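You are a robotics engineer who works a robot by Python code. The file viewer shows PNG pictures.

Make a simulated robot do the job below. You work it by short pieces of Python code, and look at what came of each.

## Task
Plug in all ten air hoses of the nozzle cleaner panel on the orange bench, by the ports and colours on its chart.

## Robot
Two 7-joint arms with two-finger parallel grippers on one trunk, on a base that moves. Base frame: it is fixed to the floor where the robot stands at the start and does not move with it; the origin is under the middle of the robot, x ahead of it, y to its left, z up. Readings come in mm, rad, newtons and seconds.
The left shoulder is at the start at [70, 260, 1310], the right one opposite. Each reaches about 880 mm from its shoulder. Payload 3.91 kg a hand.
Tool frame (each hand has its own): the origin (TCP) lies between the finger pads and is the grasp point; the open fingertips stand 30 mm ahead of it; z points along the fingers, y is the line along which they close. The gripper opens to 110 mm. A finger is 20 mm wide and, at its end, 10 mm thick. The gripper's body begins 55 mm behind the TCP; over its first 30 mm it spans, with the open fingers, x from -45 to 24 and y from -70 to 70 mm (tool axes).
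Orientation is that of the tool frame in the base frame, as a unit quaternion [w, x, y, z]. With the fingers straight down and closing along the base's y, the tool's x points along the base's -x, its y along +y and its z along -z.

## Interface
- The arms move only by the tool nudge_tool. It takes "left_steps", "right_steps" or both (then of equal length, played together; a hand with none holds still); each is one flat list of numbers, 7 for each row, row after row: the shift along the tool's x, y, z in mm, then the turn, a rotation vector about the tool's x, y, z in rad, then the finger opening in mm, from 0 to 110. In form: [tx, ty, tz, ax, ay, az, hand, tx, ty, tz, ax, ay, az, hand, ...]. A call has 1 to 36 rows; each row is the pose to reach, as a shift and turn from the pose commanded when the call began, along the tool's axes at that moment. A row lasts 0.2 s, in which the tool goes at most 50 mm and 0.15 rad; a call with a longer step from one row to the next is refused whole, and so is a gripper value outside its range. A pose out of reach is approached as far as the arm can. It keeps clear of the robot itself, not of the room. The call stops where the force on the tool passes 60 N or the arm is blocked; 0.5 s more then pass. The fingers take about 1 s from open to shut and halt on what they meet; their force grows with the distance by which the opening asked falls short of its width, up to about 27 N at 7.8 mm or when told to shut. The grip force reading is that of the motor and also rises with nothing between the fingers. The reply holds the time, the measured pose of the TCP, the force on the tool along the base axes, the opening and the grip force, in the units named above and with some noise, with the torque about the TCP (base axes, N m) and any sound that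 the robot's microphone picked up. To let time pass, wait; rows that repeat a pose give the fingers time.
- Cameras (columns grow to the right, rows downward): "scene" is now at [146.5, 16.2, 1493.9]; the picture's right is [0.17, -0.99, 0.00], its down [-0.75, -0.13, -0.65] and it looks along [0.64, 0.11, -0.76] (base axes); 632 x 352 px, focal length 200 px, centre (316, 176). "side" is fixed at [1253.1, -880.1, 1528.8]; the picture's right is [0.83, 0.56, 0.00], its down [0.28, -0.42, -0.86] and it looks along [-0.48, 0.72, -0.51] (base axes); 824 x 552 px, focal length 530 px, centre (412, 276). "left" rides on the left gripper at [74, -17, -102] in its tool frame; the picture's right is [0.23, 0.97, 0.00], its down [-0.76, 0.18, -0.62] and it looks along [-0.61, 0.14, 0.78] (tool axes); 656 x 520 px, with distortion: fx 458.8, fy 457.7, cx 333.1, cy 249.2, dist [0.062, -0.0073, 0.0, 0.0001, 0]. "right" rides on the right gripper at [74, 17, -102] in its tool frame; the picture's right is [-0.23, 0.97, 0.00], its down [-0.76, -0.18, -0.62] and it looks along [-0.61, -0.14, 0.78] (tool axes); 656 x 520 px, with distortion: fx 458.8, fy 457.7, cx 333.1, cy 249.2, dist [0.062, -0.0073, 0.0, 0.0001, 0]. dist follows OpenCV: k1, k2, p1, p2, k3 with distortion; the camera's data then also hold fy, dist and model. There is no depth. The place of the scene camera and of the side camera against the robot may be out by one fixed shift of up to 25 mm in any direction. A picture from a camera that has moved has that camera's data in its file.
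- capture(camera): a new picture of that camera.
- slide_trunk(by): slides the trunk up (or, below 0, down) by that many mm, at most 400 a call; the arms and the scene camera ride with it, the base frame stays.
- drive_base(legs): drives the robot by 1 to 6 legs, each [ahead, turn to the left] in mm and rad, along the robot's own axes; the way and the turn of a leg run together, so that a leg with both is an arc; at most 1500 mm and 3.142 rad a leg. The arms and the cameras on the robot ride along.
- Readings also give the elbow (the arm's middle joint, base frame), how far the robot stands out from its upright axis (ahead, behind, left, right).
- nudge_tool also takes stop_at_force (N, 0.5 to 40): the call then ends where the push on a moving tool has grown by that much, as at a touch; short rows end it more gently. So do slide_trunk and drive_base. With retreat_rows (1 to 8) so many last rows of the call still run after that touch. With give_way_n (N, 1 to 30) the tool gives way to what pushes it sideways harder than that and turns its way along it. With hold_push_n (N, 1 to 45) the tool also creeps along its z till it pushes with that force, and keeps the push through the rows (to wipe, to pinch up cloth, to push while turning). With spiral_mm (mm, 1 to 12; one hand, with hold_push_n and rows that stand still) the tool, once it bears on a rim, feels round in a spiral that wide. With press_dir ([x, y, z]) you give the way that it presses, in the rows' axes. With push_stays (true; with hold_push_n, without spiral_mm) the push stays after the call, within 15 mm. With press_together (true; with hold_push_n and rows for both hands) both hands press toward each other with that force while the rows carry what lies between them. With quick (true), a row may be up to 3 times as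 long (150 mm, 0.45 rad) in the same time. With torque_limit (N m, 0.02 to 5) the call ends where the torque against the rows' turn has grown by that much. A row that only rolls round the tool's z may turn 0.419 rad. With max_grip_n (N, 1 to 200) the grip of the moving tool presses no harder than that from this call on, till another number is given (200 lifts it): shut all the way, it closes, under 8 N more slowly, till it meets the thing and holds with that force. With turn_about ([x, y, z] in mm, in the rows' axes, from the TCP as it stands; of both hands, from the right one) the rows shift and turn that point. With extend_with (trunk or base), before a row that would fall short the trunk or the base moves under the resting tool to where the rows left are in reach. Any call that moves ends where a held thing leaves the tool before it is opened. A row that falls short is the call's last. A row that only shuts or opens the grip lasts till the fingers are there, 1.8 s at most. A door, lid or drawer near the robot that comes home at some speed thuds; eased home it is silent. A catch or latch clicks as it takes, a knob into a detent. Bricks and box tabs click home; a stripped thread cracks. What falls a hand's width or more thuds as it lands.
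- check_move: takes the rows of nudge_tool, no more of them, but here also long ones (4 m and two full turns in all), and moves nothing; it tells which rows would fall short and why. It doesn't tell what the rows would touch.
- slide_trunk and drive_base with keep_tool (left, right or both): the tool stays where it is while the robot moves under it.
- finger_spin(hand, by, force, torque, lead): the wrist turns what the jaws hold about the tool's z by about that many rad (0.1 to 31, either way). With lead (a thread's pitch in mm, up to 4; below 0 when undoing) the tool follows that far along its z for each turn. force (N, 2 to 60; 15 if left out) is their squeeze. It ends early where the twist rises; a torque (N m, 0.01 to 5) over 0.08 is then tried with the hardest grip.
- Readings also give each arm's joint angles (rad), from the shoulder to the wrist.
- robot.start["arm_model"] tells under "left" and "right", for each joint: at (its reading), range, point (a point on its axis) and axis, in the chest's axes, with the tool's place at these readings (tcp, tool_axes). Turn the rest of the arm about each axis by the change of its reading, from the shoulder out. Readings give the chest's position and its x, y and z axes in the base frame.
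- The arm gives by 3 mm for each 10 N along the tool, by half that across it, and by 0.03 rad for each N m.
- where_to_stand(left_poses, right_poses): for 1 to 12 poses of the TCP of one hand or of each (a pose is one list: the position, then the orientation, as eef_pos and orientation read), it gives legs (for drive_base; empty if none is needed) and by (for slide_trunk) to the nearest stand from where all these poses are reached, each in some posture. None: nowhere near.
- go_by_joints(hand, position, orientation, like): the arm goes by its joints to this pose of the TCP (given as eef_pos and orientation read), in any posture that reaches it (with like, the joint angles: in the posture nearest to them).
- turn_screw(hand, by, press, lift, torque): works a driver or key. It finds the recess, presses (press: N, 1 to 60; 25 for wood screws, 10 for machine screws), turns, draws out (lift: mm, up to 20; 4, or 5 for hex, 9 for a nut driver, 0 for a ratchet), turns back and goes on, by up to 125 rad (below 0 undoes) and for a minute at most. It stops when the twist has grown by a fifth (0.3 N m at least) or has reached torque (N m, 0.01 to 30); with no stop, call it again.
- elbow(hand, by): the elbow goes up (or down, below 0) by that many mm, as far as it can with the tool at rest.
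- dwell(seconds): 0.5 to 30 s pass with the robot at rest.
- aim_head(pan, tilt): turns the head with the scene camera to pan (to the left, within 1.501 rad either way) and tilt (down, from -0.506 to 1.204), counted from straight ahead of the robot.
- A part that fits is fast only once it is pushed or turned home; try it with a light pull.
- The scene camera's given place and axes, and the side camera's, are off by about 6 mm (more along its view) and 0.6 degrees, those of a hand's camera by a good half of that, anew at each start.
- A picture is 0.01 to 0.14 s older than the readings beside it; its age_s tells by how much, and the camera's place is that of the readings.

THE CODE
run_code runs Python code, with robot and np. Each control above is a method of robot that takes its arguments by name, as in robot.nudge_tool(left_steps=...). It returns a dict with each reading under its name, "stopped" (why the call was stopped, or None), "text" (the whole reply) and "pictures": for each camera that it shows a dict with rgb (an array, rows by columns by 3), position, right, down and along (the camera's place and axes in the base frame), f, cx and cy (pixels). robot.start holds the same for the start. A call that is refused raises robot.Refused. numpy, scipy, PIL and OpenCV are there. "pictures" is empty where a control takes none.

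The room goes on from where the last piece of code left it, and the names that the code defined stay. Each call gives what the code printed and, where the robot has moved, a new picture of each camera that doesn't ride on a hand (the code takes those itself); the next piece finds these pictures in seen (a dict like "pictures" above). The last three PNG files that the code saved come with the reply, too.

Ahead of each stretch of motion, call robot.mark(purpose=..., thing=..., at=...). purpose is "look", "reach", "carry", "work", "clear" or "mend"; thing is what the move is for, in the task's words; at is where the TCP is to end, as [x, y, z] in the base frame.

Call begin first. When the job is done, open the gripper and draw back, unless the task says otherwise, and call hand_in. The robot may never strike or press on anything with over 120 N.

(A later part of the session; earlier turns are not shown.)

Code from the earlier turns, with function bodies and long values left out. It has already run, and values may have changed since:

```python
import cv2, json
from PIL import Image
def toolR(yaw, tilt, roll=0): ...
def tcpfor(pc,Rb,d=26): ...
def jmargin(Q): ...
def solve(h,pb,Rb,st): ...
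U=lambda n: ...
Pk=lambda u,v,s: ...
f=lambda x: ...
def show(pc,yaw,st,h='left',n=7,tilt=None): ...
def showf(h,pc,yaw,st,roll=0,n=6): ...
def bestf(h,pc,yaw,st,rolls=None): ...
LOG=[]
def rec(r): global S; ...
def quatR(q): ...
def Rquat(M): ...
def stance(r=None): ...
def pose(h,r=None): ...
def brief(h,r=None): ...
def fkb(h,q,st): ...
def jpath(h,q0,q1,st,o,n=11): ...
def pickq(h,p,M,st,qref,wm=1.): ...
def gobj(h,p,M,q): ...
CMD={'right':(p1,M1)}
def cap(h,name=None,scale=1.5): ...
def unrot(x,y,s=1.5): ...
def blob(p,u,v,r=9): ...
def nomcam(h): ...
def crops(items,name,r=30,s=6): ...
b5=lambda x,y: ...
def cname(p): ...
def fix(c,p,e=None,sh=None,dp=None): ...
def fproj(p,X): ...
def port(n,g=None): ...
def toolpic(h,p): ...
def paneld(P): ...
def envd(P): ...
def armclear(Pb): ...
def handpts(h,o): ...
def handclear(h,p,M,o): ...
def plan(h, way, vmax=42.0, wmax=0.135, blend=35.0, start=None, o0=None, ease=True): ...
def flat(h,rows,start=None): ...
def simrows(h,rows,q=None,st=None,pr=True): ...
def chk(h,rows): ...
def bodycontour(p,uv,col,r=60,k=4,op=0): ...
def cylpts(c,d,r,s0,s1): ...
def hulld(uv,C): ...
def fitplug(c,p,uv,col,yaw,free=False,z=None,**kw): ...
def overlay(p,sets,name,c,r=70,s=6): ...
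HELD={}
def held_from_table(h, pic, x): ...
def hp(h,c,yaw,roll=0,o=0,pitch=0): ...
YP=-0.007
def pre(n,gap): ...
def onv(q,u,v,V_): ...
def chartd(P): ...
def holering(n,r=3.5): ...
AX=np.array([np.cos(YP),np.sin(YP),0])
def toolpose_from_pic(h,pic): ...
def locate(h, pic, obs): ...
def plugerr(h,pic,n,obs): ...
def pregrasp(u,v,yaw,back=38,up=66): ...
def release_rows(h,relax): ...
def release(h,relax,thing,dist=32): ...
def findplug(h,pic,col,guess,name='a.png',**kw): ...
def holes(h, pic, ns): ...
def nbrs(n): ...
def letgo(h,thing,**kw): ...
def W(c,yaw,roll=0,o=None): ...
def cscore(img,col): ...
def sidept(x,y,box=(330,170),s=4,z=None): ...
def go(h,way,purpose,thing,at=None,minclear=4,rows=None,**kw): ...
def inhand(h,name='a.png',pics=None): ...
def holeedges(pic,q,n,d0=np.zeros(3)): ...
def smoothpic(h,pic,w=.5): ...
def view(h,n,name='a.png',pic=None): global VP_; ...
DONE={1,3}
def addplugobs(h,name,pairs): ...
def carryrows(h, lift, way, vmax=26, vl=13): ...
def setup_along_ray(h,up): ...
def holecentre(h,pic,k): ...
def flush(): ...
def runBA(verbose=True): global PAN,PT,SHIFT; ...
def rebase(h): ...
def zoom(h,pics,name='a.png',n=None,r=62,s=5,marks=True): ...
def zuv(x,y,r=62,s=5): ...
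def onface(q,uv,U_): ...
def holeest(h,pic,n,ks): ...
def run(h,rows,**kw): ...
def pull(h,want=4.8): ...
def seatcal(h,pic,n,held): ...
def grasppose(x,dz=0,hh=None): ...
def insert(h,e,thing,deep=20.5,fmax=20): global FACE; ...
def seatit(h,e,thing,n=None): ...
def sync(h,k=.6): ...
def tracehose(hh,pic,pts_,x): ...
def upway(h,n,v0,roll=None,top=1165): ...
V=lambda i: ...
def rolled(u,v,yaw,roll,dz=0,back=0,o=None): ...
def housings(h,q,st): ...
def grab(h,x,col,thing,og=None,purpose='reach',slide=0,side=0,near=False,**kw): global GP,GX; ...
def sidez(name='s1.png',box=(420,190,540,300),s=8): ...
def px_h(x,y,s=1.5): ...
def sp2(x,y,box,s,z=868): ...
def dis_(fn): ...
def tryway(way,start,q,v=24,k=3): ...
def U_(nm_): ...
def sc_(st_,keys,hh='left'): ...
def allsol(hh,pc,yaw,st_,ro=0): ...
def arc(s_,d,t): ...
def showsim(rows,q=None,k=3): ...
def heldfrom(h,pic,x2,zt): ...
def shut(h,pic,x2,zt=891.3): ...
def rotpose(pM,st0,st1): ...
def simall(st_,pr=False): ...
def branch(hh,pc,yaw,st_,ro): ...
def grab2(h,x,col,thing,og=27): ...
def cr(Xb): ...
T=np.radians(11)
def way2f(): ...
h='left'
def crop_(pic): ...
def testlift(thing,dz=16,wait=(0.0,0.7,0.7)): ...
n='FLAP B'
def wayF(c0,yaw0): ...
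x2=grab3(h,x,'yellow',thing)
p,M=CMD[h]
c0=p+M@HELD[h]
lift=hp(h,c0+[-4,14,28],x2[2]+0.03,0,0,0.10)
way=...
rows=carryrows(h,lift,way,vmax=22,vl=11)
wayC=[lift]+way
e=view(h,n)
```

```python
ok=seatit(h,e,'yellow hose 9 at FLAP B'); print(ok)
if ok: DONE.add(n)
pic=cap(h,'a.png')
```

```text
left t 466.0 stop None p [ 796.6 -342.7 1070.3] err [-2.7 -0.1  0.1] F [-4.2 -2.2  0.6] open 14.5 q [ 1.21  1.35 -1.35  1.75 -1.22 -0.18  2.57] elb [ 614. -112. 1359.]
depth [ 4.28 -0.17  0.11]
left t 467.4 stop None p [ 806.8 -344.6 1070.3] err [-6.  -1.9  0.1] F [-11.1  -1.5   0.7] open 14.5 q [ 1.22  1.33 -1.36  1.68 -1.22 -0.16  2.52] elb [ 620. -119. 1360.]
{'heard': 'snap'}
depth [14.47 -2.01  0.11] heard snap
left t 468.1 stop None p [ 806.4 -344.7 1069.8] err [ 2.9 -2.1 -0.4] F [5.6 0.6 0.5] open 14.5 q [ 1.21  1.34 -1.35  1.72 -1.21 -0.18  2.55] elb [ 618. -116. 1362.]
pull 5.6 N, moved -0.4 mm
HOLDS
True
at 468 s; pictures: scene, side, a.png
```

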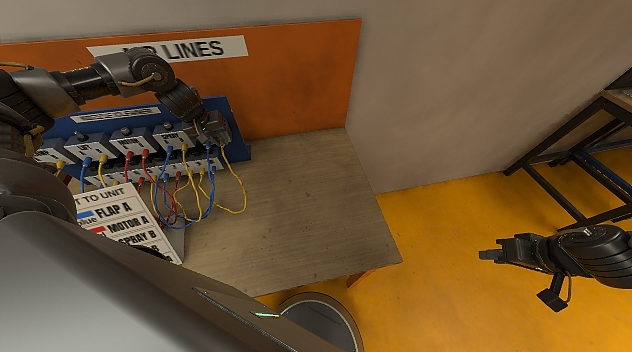

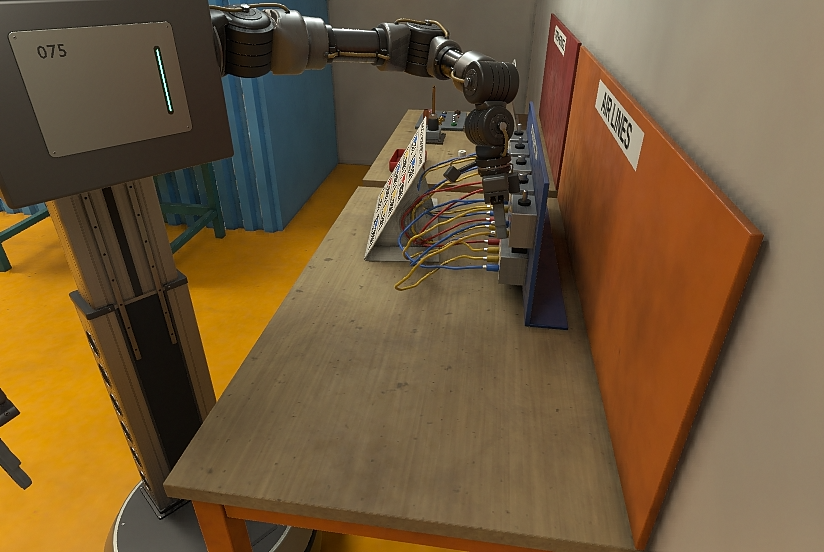

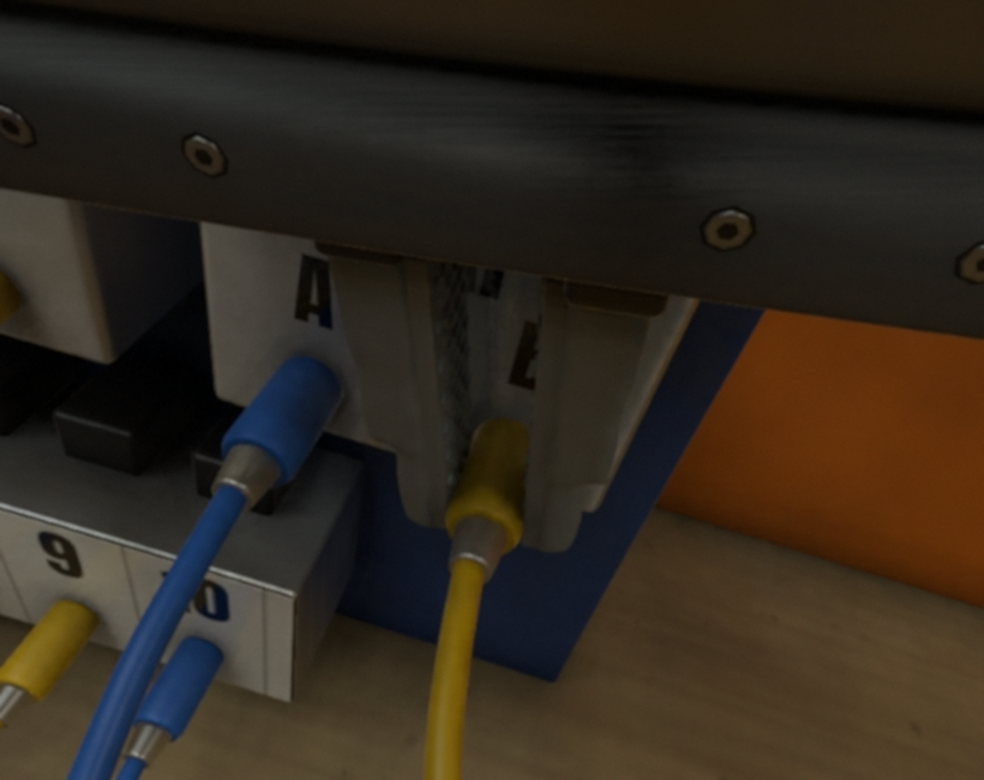

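```python
p,M=CMD[h]; st=(p+AX*3-M[:,2]*32,M)
wayO=[W((745,-385,1110),-0.15,-0.12,o=40),W((620,-510,1125),-0.4,-0.05,o=60)]
rr=plan(h,wayO,start=st,o0=27); o=showsim(rr,k=1)
assert all(k[1] for k in o) and min(min(k[2:5]) for k in o)>4
letgo(h,'yellow hose 9 at FLAP B'); sync(h)
r=go(h,wayO,'clear','yellow hose 9 at FLAP B'); sync(h)
sidez('s1.png',(360,100,560,330),4.5)
pic=cap(h,'a.png')
```

```text
sim rows 8 ok False minmargin 0.02 clear arm/chart/panel/table [107. 184.  21. 215.] qend [ 1.6   1.03 -1.57  2.28 -1.45 -0.11  2.98] elb [ 675. -225. 1403.]
0 [ 786. -348. 1109.] [ 1.29  1.36 -1.31  1.83 -1.34 -0.16  2.62] True [107. 184.  21. 215.]
1 [ 759. -368. 1125.] [ 1.32  1.34 -1.3   1.96 -1.42 -0.16  2.7 ] True [111. 188.  47. 230.]
2 [ 731. -392. 1136.] [ 1.47  1.31 -1.43  2.08 -1.45 -0.15  2.81] True [124. 199.  73. 241.]
3 [ 704. -418. 1140.] [ 1.6   1.24 -1.58  2.18 -1.44 -0.15  2.92] True [132. 217. 101. 245.]
4 [ 677. -445. 1143.] [ 1.62  1.18 -1.6   2.24 -1.45 -0.15  2.98] False [137. 238. 132. 249.]
5 [ 651. -472. 1146.] [ 1.61  1.12 -1.59  2.27 -1.45 -0.13  2.98] False [142. 263. 165. 252.]
6 [ 624. -499. 1150.] [ 1.6   1.05 -1.57  2.28 -1.45 -0.11  2.98] False [151. 290. 199. 256.]
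7 [ 616. -507. 1150.] [ 1.6   1.03 -1.57  2.28 -1.45 -0.11  2.98] False [157. 299. 209. 257.]
Traceback (most recent call last):
  File "code190", line 4, in <module>
    assert all(k[1] for k in o) and min(min(k[2:5]) for k in o)>4
           ^^^^^^^^^^^^^^^^^^^^^^^^^^^^^^^^^^^^^^^^^^^^^^^^^^^^^^
AssertionError
at 468 s; pictures: none, as the robot has not moved
```

```python
def W2(c,yaw,roll,pitch,o):
    M=toolR(yaw,T+pitch,roll);return (tcpfor(c,M),M,o)
wayO=[W2((745,-385,1108),-0.25,-0.12,0.15,40),W2((640,-500,1125),-0.65,-0.05,0.45,60)]
rr=plan(h,wayO,start=st,o0=27); o=showsim(rr,k=1)
```

```text
sim rows 7 ok False minmargin 0.02 clear arm/chart/panel/table [102. 181.  21. 214.] qend [ 2.11  0.97 -2.55  2.49 -0.72 -0.77  2.74] elb [ 661. -221. 1490.]
0 [ 785. -348. 1109.] [ 1.27  1.38 -1.32  1.86 -1.31 -0.19  2.61] True [103. 181.  21. 214.]
1 [ 754. -369. 1124.] [ 1.29  1.39 -1.31  2.06 -1.33 -0.26  2.66] True [102. 183.  47. 229.]
2 [ 724. -394. 1134.] [ 1.3   1.38 -1.3   2.23 -1.34 -0.34  2.72] True [105. 192.  73. 239.]
3 [ 695. -423. 1138.] [ 1.3   1.33 -1.31  2.37 -1.37 -0.45  2.8 ] True [113. 208. 102. 243.]
4 [ 666. -452. 1141.] [ 1.66  1.24 -1.78  2.49 -1.26 -0.59  2.89] True [134. 228. 137. 247.]
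5 [ 637. -481. 1145.] [ 2.13  1.   -2.55  2.49 -0.75 -0.74  2.77] False [184. 251. 174. 252.]
6 [ 628. -490. 1146.] [ 2.11  0.97 -2.55  2.49 -0.72 -0.77  2.74] False [189. 259. 185. 254.]
at 468 s; pictures: none, as the robot has not moved
```

```python
wayO=[W2((750,-390,1100),-0.25,-0.12,0.05,40),W2((665,-560,1085),-0.85,-0.08,0.10,60)]
rr=plan(h,wayO,start=st,o0=27); o=showsim(rr,k=1)
```

```text
sim rows 8 ok True minmargin 0.02 clear arm/chart/panel/table [106. 185.  20. 213.] qend [ 1.34  0.93 -1.34  2.15 -1.45 -0.3   2.54] elb [ 680. -256. 1344.]
0 [ 786. -350. 1107.] [ 1.28  1.36 -1.32  1.84 -1.32 -0.17  2.59] True [106. 185.  20. 213.]
1 [ 759. -374. 1119.] [ 1.3   1.35 -1.31  1.97 -1.37 -0.19  2.62] True [109. 191.  44. 224.]
2 [ 736. -404. 1123.] [ 1.32  1.3  -1.3   2.07 -1.4  -0.21  2.64] True [118. 208.  65. 228.]
3 [ 718. -439. 1120.] [ 1.32  1.23 -1.31  2.11 -1.41 -0.23  2.63] True [120. 233.  91. 225.]
4 [ 701. -473. 1117.] [ 1.33  1.14 -1.32  2.14 -1.42 -0.26  2.61] True [124. 259. 121. 222.]
5 [ 684. -508. 1114.] [ 1.33  1.05 -1.33  2.16 -1.43 -0.27  2.59] True [134. 281. 153. 219.]
6 [ 667. -543. 1111.] [ 1.34  0.96 -1.34  2.15 -1.44 -0.29  2.55] True [156. 305. 185. 216.]
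7 [ 662. -553. 1110.] [ 1.34  0.93 -1.34  2.15 -1.45 -0.3   2.54] True [163. 312. 193. 215.]
at 468 s; pictures: none, as the robot has not moved
```

```python
wayO=[W2((752,-390,1100),-0.25,-0.2,0.08,40),W2((680,-560,1085),-0.85,-0.22,0.18,60)]
rr=plan(h,wayO,start=st,o0=27); o=showsim(rr,k=2)
assert all(k[1] for k in o) and min(min(k[2:5]) for k in o)>4 and min(jmargin(k[0]) for k in o)>0.08
letgo(h,'yellow hose 9 at FLAP B'); sync(h)
r=go(h,wayO,'clear','yellow hose 9 at FLAP B'); sync(h)
sidez('s1.png',(360,100,560,330),4.5)
sc=robot.capture(camera='scene')
sc=sc['pictures']['scene'] if 'pictures' in sc else sc
Image.fromarray(cv2.resize(sc['rgb'][90:270,10:270],None,fx=5,fy=5,interpolation=cv2.INTER_CUBIC)).save('s2.png')
```

```text
sim rows 8 ok True minmargin 0.17 clear arm/chart/panel/table [101. 183.  20. 209.] qend [ 1.27  1.06 -1.32  2.11 -1.21 -0.25  2.36] elb [ 665. -208. 1341.]
0 [ 787. -349. 1107.] [ 1.27  1.38 -1.32  1.84 -1.3  -0.16  2.59] True [103. 183.  20. 212.]
2 [ 740. -401. 1122.] [ 1.28  1.37 -1.3   2.06 -1.26 -0.19  2.57] True [105. 200.  61. 225.]
4 [ 711. -470. 1116.] [ 1.27  1.24 -1.31  2.12 -1.24 -0.22  2.49] True [118. 244. 107. 218.]
6 [ 682. -539. 1110.] [ 1.27  1.08 -1.32  2.11 -1.22 -0.25  2.38] True [127. 287. 162. 210.]
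7 [ 678. -549. 1109.] [ 1.27  1.06 -1.32  2.11 -1.21 -0.25  2.36] True [130. 294. 169. 209.]
left t 469.6 stop None p [ 800.1 -338.  1099. ] err [-0.5 -0.1 -2.2] F [ 0.6 -0.2  0.7] open 26.2 q [ 1.26  1.36 -1.31  1.76 -1.3  -0.15  2.58] elb [ 614. -107. 1371.]
sim rows 8 ok True minmargin 0.17 clear arm/chart/panel/table [100. 182.  20. 209.] qend [ 1.27  1.06 -1.31  2.11 -1.22 -0.25  2.35] elb [ 664. -208. 1339.]
left t 471.8 stop None p [ 677.2 -549.4 1111.1] err [-0.6  0.   2.5] F [ 0.1  0.3 -0.7] open 59.2 q [ 1.3   1.07 -1.35  2.11 -1.2  -0.24  2.36] elb [ 665. -205. 1343.]
at 472 s; pictures: scene, side, s1.png, s2.png
```

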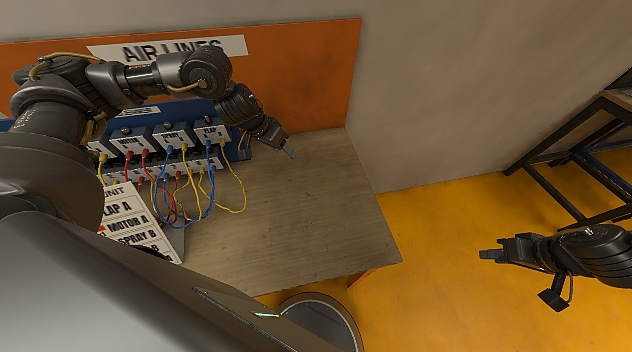

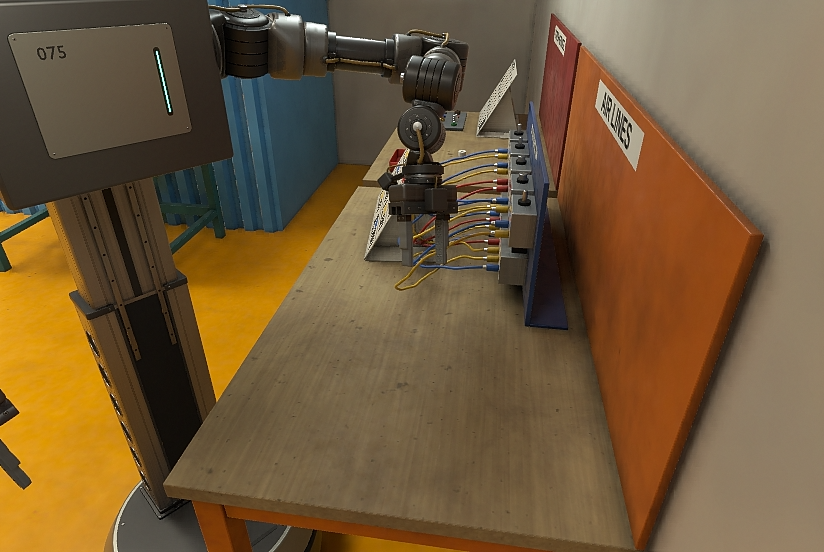

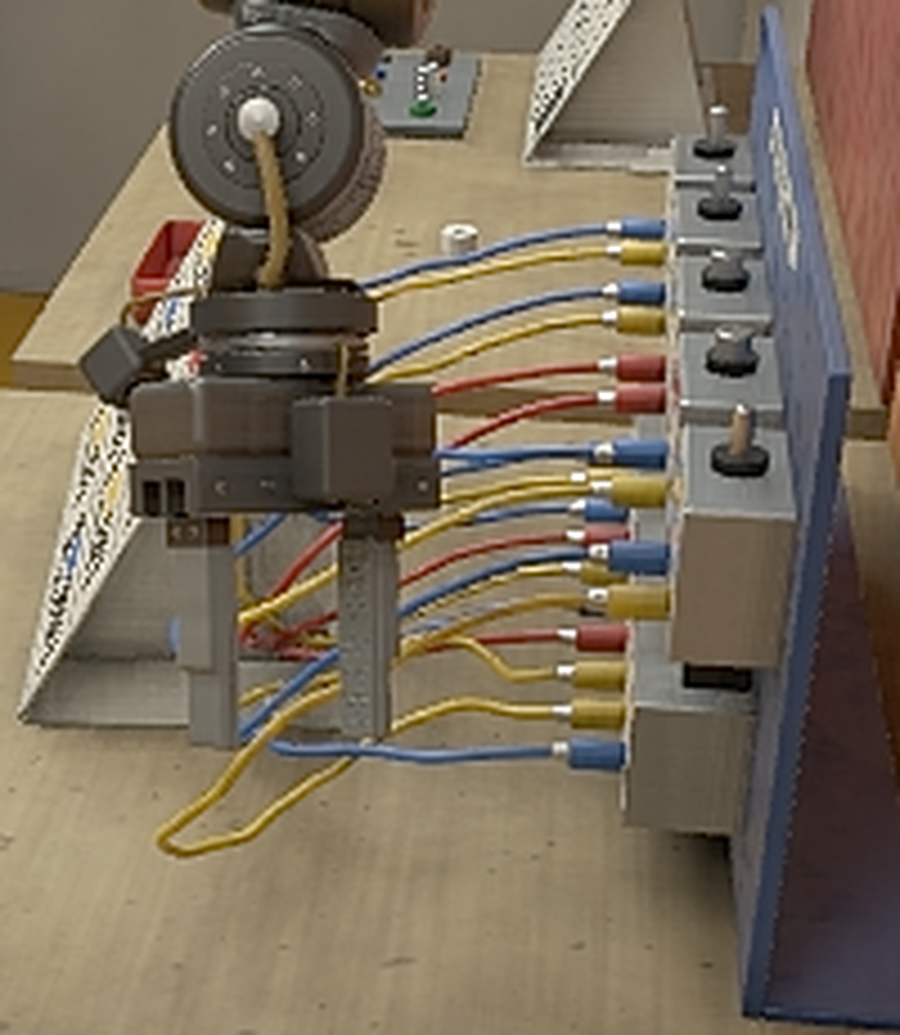

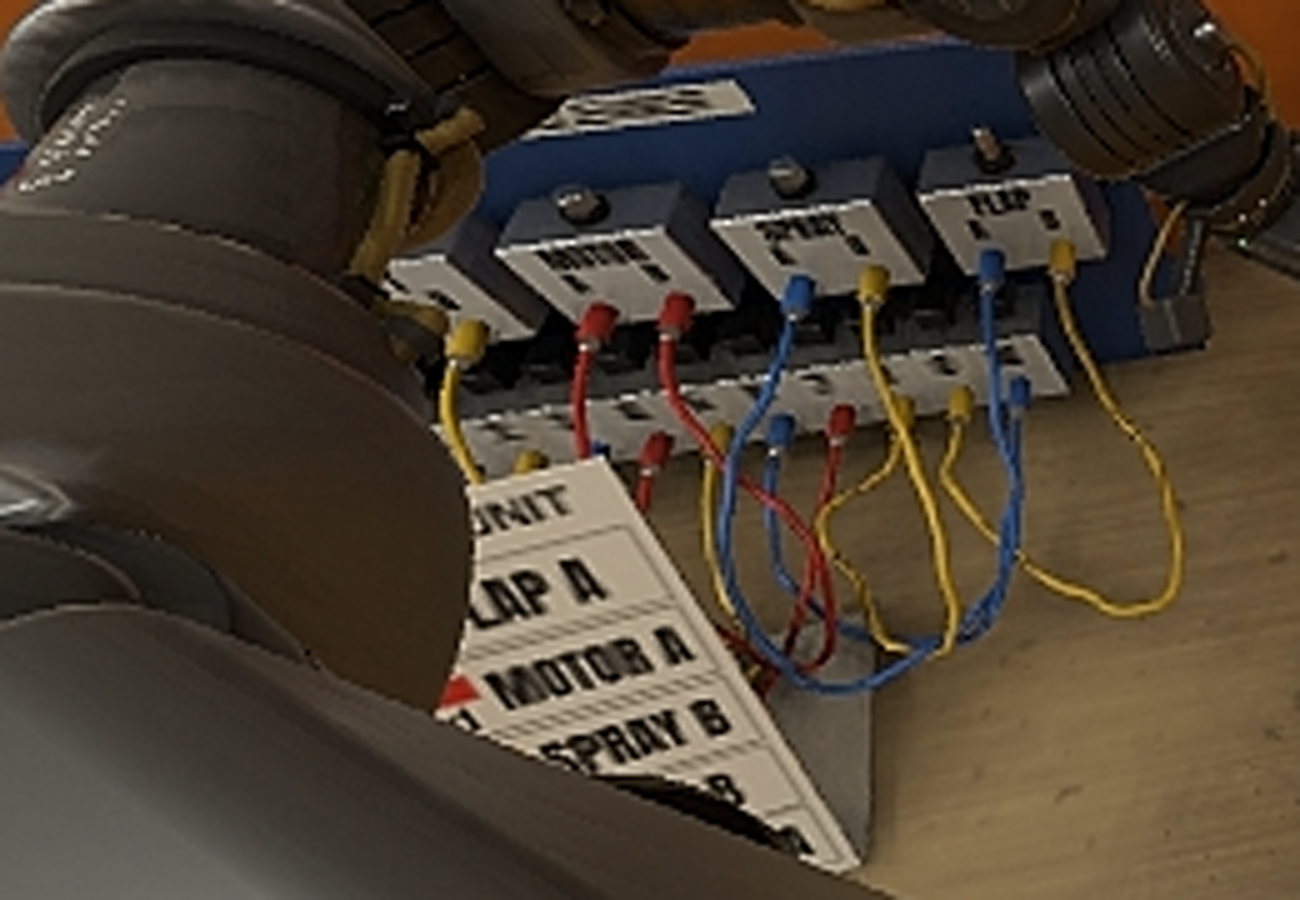

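```python
def getp(c):
    r_=robot.capture(camera=c);return r_['pictures'][c] if 'pictures' in r_ else r_
A_=np.mean([getp('side')['rgb'].astype(float) for _ in range(5)],0)
z=cv2.resize(A_[140:280,455:520],None,fx=9,fy=9,interpolation=cv2.INTER_LANCZOS4)
Image.fromarray(np.clip(z,0,255).astype(np.uint8)).save('s1.png')
s0=robot.start['pictures']['side']['rgb']
z0=cv2.resize(s0[90:345,345:585],None,fx=3,fy=3,interpolation=cv2.INTER_CUBIC);z1=cv2.resize(A_[90:345,345:585].astype(np.uint8),None,fx=3,fy=3,interpolation=cv2.INTER_CUBIC)
Image.fromarray(np.concatenate([z0,z1],1)).save('s2.png')
Image.fromarray(s0).save('s3.png')
print(sorted(map(str,DONE)),len(DONE))
```

```text
['1', '10', '2', '3', '4', '5', '6', '7', '8', '9', 'CLAMP A', 'CLAMP B', 'FLAP A', 'FLAP B', 'LIFT A', 'LIFT B', 'MOTOR A', 'MOTOR B', 'SPRAY A', 'SPRAY B'] 20
at 472 s; pictures: s1.png, s2.png, s3.png
```

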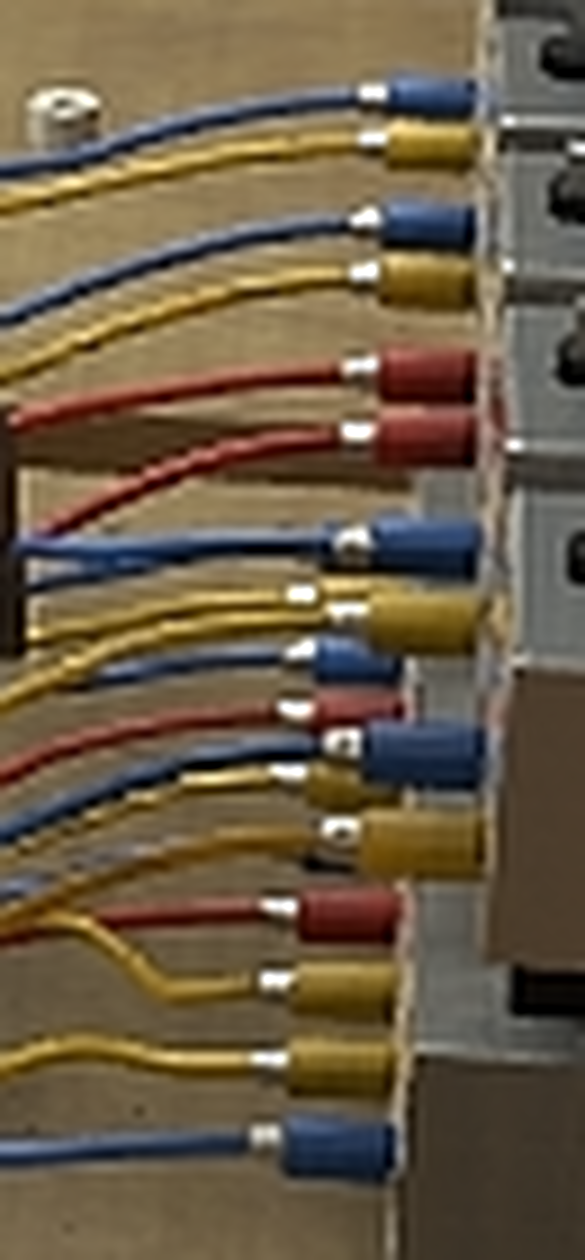

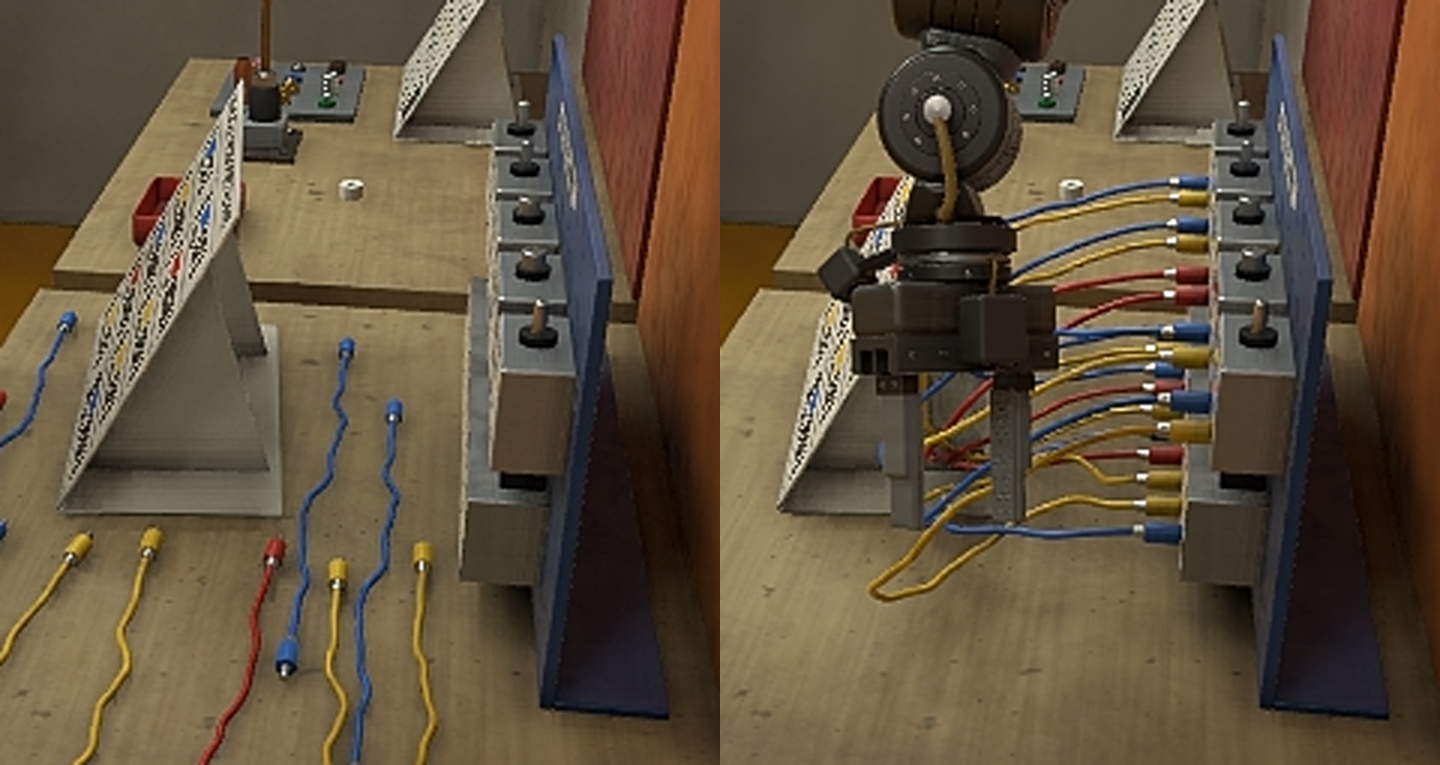

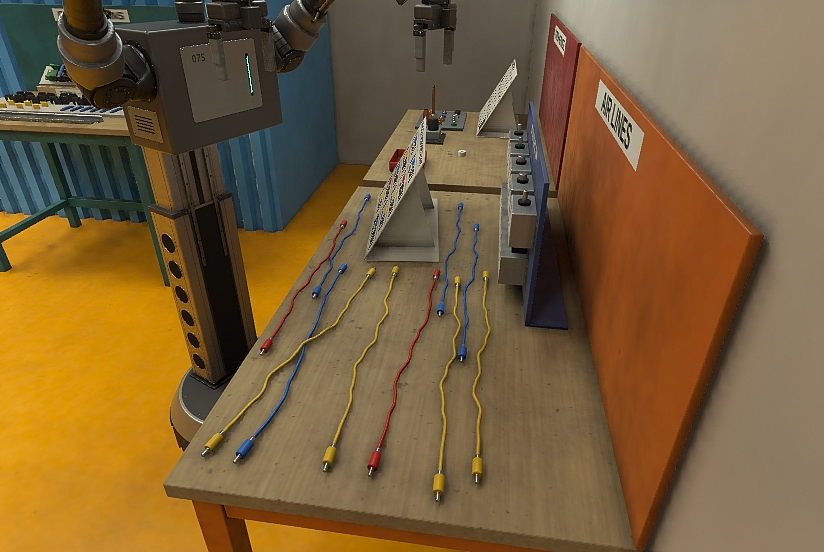

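Request:
hand_in()

```text
Handed in.
```

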